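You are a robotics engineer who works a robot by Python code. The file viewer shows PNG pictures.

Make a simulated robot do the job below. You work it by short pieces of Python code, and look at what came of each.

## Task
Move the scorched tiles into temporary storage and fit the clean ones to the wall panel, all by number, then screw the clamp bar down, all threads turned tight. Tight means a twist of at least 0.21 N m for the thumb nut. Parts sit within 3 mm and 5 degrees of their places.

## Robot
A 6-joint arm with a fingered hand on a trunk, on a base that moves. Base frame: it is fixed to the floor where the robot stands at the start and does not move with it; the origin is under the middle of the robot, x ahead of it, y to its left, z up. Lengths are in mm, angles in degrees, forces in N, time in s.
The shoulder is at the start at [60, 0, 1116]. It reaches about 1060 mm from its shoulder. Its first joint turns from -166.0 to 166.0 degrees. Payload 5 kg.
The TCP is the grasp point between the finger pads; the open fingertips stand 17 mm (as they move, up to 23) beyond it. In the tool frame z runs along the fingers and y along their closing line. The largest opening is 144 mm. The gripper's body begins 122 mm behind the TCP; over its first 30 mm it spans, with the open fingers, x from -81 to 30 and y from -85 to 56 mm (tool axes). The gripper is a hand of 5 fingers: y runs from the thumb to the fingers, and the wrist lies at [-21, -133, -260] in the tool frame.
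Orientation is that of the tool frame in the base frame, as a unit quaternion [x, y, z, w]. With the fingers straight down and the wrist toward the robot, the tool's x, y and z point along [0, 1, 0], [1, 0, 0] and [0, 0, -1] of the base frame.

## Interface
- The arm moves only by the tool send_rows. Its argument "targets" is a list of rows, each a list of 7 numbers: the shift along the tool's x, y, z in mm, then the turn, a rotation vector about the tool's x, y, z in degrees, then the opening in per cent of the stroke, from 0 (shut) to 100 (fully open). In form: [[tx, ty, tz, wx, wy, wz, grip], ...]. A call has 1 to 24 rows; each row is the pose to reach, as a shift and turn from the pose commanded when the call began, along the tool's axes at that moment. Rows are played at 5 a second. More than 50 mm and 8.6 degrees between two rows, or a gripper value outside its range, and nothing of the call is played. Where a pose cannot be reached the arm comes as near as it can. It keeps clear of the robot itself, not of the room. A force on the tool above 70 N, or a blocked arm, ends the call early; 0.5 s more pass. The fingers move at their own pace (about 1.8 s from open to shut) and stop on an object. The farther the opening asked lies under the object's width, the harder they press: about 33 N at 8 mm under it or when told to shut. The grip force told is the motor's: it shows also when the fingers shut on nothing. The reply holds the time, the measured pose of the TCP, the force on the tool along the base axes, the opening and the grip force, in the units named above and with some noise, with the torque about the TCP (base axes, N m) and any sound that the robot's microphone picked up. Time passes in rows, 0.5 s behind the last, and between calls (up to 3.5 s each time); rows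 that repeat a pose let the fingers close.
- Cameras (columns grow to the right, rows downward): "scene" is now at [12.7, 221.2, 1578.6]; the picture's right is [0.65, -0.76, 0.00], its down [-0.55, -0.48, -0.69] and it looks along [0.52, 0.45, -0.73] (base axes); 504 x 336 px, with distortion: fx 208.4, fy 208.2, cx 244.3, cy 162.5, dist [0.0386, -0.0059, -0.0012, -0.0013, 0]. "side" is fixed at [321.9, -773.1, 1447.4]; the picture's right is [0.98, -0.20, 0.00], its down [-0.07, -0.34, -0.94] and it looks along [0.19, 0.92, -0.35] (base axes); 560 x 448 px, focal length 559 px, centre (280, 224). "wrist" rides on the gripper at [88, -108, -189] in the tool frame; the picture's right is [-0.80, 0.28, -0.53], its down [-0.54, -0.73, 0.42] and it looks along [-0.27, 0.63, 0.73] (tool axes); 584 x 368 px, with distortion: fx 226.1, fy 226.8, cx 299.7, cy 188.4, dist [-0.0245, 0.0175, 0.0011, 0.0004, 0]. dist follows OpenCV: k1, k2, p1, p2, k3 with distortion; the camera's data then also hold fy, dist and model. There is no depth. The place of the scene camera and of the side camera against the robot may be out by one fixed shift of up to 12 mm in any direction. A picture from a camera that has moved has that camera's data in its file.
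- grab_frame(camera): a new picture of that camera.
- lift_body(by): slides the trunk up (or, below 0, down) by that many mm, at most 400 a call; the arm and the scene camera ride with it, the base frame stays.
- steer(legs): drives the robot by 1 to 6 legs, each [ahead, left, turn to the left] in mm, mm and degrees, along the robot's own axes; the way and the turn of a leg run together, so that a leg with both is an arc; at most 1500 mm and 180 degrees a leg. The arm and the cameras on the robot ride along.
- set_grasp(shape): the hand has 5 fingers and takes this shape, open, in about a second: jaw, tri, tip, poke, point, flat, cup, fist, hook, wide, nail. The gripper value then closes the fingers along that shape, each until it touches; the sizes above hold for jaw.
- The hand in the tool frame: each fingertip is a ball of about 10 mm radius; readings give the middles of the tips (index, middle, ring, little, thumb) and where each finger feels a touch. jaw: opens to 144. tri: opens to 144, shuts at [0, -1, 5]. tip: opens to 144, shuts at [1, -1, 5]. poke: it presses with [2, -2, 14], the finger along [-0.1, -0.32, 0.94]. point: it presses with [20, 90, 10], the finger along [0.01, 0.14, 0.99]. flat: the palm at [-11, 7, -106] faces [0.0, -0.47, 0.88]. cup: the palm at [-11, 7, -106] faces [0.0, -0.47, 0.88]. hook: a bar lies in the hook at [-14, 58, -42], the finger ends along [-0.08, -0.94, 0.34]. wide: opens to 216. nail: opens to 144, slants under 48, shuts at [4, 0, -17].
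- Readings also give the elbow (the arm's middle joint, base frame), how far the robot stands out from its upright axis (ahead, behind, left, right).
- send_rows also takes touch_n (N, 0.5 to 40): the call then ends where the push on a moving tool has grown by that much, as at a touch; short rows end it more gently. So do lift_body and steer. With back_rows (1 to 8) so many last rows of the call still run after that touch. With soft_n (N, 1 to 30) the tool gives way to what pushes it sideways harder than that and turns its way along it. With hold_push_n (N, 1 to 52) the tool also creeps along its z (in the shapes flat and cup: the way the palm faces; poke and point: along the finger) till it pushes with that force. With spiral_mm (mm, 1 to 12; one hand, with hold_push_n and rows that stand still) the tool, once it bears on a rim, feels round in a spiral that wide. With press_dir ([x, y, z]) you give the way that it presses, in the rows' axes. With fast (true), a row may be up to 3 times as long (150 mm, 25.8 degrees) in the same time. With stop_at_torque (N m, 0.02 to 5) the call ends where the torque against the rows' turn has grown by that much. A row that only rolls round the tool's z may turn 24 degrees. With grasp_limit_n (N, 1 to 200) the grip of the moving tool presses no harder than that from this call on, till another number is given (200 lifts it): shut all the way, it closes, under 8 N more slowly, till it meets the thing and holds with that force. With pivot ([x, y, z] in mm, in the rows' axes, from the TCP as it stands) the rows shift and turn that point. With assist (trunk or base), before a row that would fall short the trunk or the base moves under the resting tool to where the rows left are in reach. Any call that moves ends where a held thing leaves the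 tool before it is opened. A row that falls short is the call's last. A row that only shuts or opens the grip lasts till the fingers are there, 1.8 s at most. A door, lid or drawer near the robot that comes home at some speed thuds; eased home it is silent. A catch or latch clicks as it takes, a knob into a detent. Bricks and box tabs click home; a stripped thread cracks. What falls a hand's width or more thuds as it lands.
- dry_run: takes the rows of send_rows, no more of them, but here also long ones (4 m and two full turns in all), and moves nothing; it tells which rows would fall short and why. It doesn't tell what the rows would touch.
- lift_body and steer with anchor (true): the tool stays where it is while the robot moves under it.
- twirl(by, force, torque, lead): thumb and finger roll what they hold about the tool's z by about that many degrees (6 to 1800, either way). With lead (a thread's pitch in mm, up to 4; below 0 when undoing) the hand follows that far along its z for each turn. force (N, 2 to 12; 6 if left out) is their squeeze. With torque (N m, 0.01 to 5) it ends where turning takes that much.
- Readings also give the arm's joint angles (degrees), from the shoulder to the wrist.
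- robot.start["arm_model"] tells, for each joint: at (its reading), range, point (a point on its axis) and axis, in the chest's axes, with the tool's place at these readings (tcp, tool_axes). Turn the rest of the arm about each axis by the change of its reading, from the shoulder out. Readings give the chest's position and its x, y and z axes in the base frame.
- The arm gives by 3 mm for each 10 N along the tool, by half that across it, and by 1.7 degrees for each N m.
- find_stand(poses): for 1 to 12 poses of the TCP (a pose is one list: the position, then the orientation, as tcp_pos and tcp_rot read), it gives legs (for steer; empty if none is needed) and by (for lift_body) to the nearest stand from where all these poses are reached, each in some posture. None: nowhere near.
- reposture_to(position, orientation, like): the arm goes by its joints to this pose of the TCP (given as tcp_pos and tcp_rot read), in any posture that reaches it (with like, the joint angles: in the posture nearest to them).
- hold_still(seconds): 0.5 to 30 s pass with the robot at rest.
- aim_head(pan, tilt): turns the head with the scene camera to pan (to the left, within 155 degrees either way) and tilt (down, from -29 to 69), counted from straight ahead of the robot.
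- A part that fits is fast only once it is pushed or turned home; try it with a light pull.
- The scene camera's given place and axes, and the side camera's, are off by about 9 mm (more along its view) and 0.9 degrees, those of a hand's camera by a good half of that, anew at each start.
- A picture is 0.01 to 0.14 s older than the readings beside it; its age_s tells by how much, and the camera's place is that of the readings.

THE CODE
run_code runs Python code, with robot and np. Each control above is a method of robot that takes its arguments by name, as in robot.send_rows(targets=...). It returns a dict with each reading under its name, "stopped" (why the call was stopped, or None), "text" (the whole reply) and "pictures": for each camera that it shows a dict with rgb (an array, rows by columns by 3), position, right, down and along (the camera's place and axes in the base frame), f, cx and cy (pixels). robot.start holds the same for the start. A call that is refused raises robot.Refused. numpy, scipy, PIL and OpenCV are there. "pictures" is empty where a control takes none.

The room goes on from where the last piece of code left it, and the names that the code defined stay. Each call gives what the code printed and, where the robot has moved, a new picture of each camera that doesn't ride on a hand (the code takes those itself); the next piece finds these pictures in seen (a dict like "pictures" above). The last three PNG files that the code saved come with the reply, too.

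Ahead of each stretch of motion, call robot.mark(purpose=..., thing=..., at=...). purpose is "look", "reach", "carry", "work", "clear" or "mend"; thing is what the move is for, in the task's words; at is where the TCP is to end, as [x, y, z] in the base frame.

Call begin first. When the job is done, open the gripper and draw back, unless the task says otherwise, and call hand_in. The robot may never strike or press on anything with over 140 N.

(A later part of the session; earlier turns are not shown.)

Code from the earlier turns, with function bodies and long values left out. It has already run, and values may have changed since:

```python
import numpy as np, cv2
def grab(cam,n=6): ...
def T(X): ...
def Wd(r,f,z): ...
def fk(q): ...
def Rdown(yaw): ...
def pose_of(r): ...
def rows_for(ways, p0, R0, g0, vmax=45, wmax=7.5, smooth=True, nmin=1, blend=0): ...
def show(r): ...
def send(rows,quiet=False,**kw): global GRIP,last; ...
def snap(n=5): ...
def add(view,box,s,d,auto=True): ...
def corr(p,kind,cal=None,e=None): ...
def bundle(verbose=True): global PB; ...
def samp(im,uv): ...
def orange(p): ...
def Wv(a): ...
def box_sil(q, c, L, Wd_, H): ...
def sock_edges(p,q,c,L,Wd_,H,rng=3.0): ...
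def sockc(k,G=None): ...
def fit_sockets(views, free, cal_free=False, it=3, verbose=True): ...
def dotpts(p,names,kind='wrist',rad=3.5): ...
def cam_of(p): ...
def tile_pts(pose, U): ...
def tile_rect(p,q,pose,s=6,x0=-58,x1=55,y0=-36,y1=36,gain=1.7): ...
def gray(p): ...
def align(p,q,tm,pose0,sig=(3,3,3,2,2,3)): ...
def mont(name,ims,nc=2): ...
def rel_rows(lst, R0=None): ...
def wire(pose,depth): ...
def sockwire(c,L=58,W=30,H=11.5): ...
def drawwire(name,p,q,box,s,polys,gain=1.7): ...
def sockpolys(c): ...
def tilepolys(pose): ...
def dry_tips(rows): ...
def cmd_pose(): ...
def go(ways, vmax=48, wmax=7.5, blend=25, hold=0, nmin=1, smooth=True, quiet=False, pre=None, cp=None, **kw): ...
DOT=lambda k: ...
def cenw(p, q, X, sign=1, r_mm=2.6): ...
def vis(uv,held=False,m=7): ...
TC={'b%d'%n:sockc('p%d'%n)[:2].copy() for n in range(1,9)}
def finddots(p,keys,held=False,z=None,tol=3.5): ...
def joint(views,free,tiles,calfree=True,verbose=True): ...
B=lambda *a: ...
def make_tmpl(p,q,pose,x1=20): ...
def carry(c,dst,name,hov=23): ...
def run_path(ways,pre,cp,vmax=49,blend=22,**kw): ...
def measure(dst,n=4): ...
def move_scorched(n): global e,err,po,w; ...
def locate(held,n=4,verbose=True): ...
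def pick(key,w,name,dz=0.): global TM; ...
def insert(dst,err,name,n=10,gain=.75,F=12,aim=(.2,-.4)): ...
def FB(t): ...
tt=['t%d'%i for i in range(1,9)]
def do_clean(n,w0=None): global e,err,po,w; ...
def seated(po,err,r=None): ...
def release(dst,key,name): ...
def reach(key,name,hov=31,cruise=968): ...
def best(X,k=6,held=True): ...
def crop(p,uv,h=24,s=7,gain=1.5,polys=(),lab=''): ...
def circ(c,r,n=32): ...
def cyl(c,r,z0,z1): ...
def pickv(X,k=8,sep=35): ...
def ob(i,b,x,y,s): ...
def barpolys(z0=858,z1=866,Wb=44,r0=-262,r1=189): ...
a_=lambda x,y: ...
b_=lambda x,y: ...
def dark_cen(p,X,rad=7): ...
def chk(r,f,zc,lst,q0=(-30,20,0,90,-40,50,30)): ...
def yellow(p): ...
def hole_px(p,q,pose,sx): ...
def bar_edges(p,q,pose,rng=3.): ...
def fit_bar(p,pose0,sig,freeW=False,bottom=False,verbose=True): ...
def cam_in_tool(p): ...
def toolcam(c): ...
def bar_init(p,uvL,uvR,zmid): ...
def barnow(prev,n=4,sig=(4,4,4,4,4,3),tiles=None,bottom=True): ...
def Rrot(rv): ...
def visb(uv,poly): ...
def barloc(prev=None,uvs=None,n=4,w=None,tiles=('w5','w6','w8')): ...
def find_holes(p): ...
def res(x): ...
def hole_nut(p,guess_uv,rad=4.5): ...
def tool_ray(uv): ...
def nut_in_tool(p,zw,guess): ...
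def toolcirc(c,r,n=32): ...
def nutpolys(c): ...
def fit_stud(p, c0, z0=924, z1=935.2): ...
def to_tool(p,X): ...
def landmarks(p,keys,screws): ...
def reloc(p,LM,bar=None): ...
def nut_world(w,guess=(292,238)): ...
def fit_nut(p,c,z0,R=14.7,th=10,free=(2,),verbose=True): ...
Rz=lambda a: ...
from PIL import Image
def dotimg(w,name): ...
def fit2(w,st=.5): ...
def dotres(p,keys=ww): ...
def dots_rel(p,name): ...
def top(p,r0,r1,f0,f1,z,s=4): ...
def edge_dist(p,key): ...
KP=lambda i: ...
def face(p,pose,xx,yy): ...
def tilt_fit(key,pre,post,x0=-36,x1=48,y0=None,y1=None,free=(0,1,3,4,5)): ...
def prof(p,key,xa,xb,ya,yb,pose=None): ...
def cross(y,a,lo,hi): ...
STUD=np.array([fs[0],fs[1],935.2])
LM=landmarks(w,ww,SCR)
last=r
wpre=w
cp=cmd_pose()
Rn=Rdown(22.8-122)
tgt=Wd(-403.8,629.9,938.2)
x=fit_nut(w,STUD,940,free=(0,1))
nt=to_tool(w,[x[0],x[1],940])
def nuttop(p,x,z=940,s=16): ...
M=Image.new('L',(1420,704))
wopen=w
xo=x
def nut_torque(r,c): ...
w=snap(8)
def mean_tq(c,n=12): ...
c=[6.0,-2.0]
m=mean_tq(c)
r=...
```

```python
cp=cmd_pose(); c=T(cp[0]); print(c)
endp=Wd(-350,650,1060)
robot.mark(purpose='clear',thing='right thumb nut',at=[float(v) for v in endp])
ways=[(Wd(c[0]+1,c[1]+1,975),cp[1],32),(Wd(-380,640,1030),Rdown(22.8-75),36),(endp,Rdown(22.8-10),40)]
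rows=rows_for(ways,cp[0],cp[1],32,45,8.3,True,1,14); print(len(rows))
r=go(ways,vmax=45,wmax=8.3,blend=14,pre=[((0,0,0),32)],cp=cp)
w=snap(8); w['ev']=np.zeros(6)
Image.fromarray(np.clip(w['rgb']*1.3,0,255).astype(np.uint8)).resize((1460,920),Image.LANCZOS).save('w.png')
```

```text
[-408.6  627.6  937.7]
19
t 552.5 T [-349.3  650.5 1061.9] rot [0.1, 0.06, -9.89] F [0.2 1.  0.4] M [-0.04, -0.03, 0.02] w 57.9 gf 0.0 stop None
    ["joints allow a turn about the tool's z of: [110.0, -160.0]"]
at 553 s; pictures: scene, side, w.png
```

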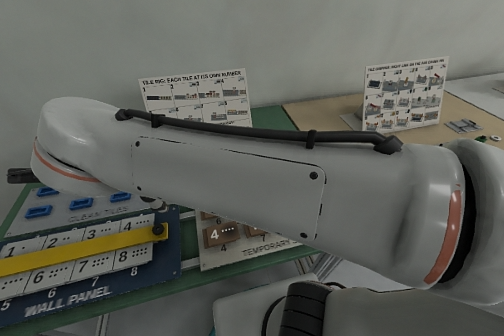

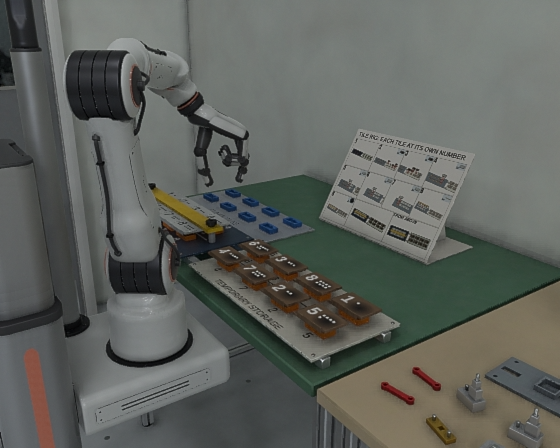

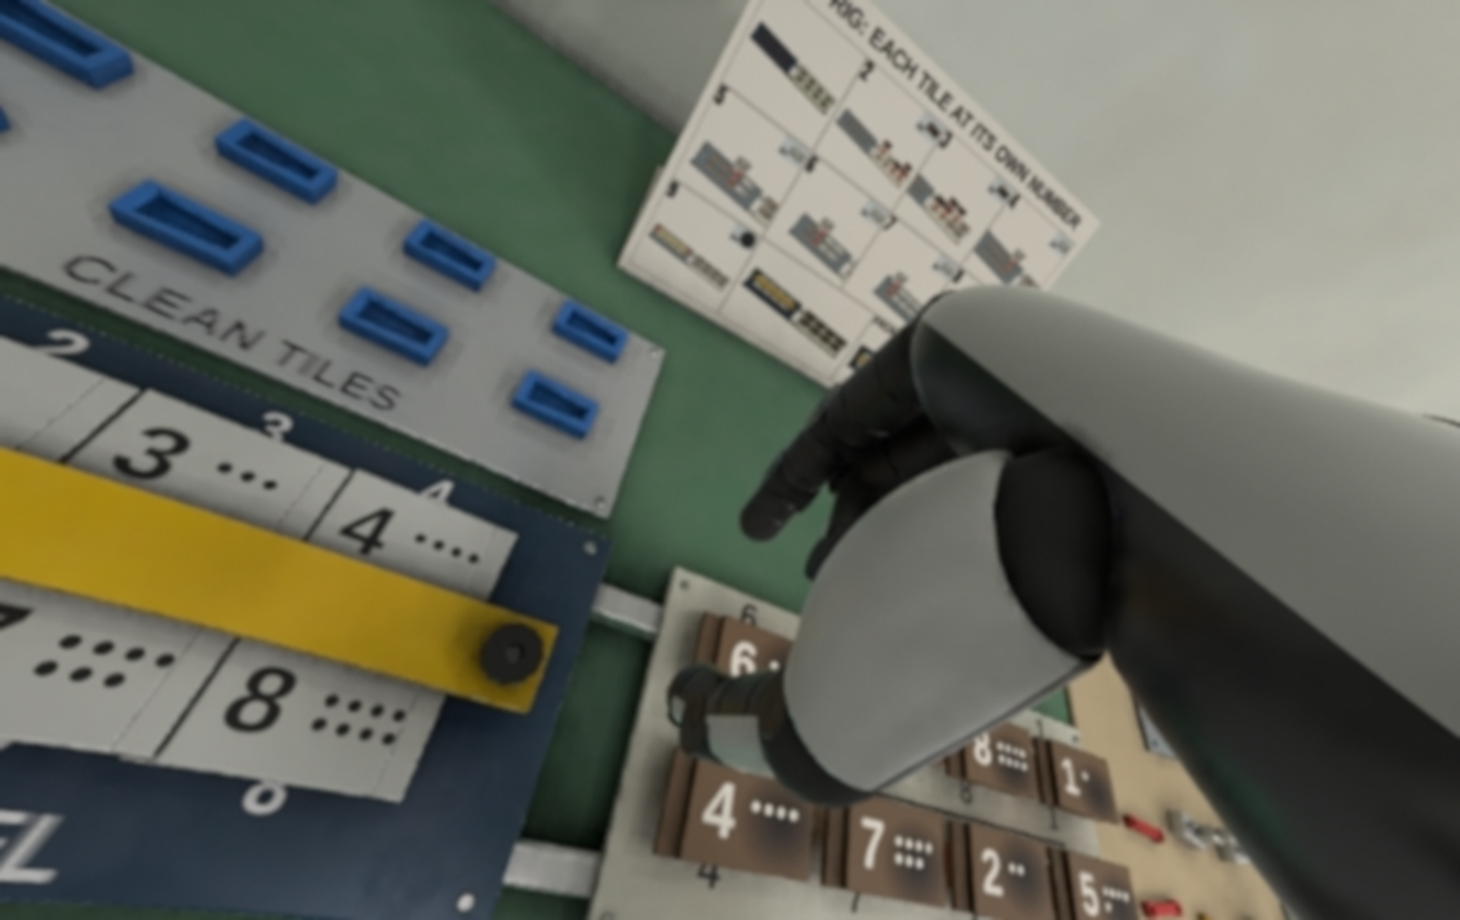

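```python
dots_rel(w,'final'); 
for key in ('w3','w4'): print(key,edge_dist(w,key))
y,a=prof(w,'w3',-20,-15,-32,32); a=a.mean(1); out=[]
for lo,hi in ((-16,-8),(-4,3),(7,15)):
    m=(y>=lo)&(y<=hi); wt=np.clip(a[m].min()+.5*(a[m].max()-a[m].min())-a[m],0,None); out.append(round(float((wt*y[m]).sum()/wt.sum()),2))
print(out,out[2]-out[0])
reloc(w,LM)
x=fit_nut(w,STUD,940,free=(0,1)); 
# nut height: meet this view's ray through the nut top with that of the earlier view from the far side
def rayT(p,X): 
    c=T(cam_of(p)['position']); v=np.array(X,float)-c; return c,v/np.linalg.norm(v)
ca,va=rayT(w,[x[0],x[1],940]); cb,vb=rayT(wopen,[xo[0],xo[1]-.5,940])
t=np.linalg.lstsq(np.c_[va,-vb],cb-ca,rcond=None)[0]; print('nut top',ca+t[0]*va,cb+t[1]*vb)
print({k:v for k,v in zip(tt,[TC[k].round(0).tolist() for k in tt])})
q=dict(w); q['ev']=np.zeros(6); dotres(q,tt)
s=grab('side',8)
Image.fromarray(np.clip(s['rgb']*1.5,0,255).astype(np.uint8)).crop((130,160,410,380)).resize((1400,1100),Image.LANCZOS).save('s.png')
top(w,-700,-350,530,740,914.2).save('w.png')
```

```text
final [-349.3  650.5 1061.9]
   w3 3 [0.1, -1.3]
   w4 4 [0.3, -1.5]
   w7 7 [0.6, 1.0]
   w8 8 [1.0, 1.1]
w3 (23.6, 32, 0.43, 369)
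w4 (23.8, 32, 0.43, 352)
[-11.42, 0.17, 11.14] 22.560000000000002
reloc [-0.4 -0.8 -0.8] [-0.08, -0.11, -0.09] 22 0 rms 0.59
nut [-403.79, 633.04, 940.0, 14.7, 10.0] 74 rms 0.98
nut top [-403.7  633.2  939.3] [-403.7  633.2  939.3]
{'t1': [113.0, 676.0], 't2': [-4.0, 590.0], 't3': [-123.0, 676.0], 't4': [-241.0, 590.0], 't5': [114.0, 590.0], 't6': [-240.0, 675.0], 't7': [-122.0, 590.0], 't8': [-4.0, 676.0]}
   t4 4 [1.0, -0.5]
at 553 s; pictures: s.png, w.png
```

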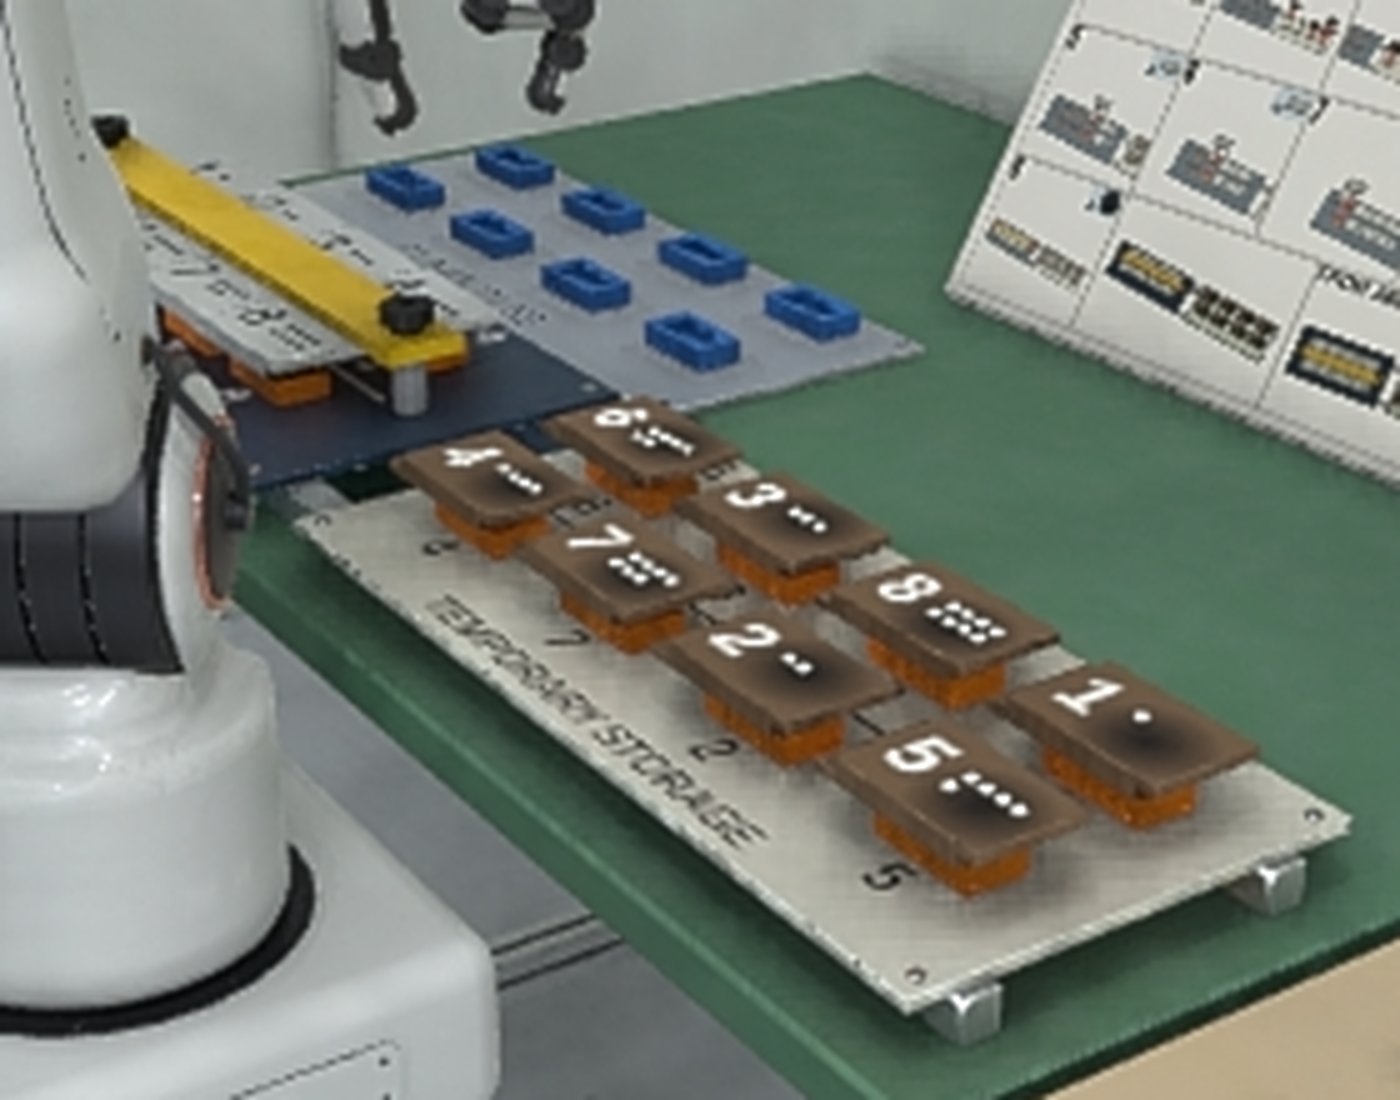

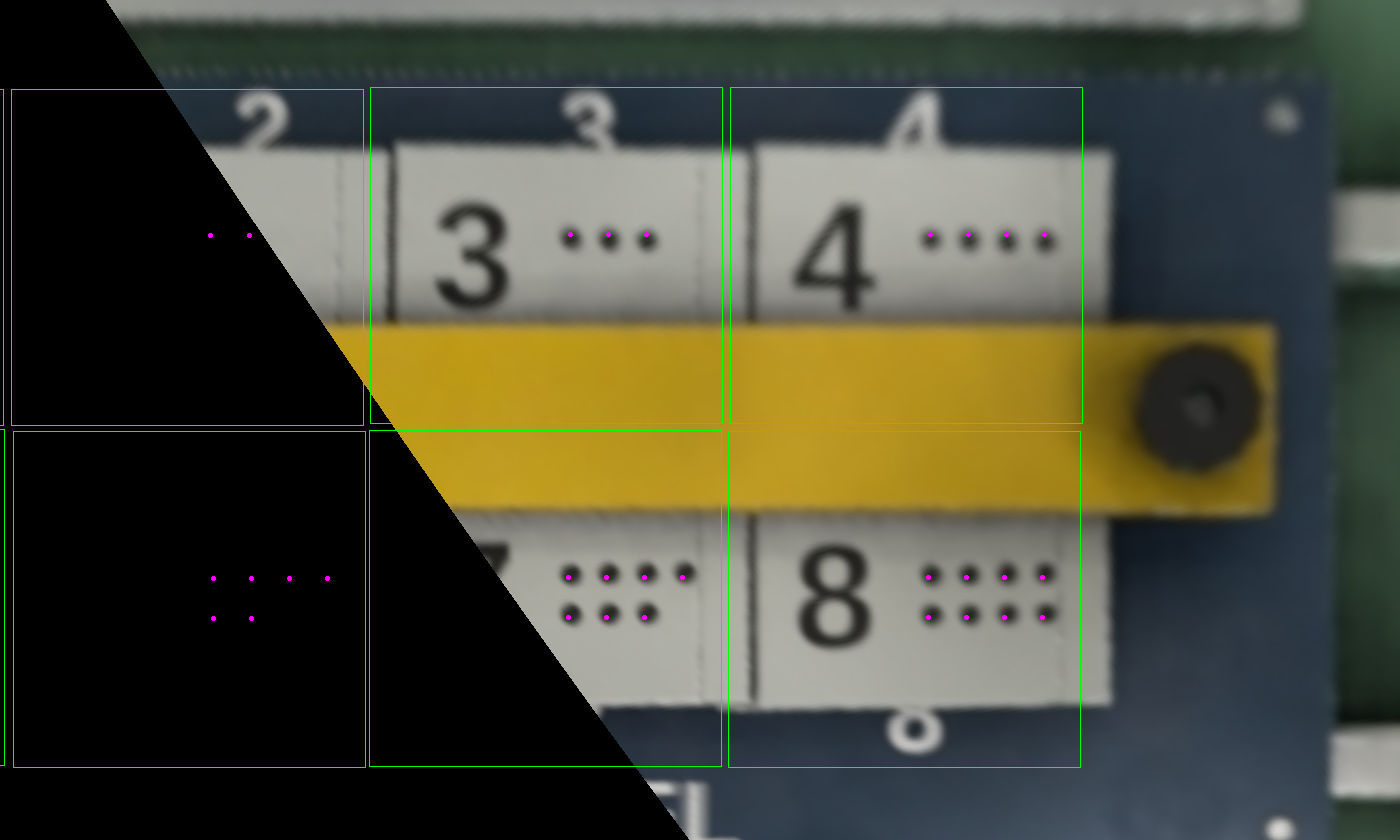

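Request:
hand_in()

```text
Handed in.
```

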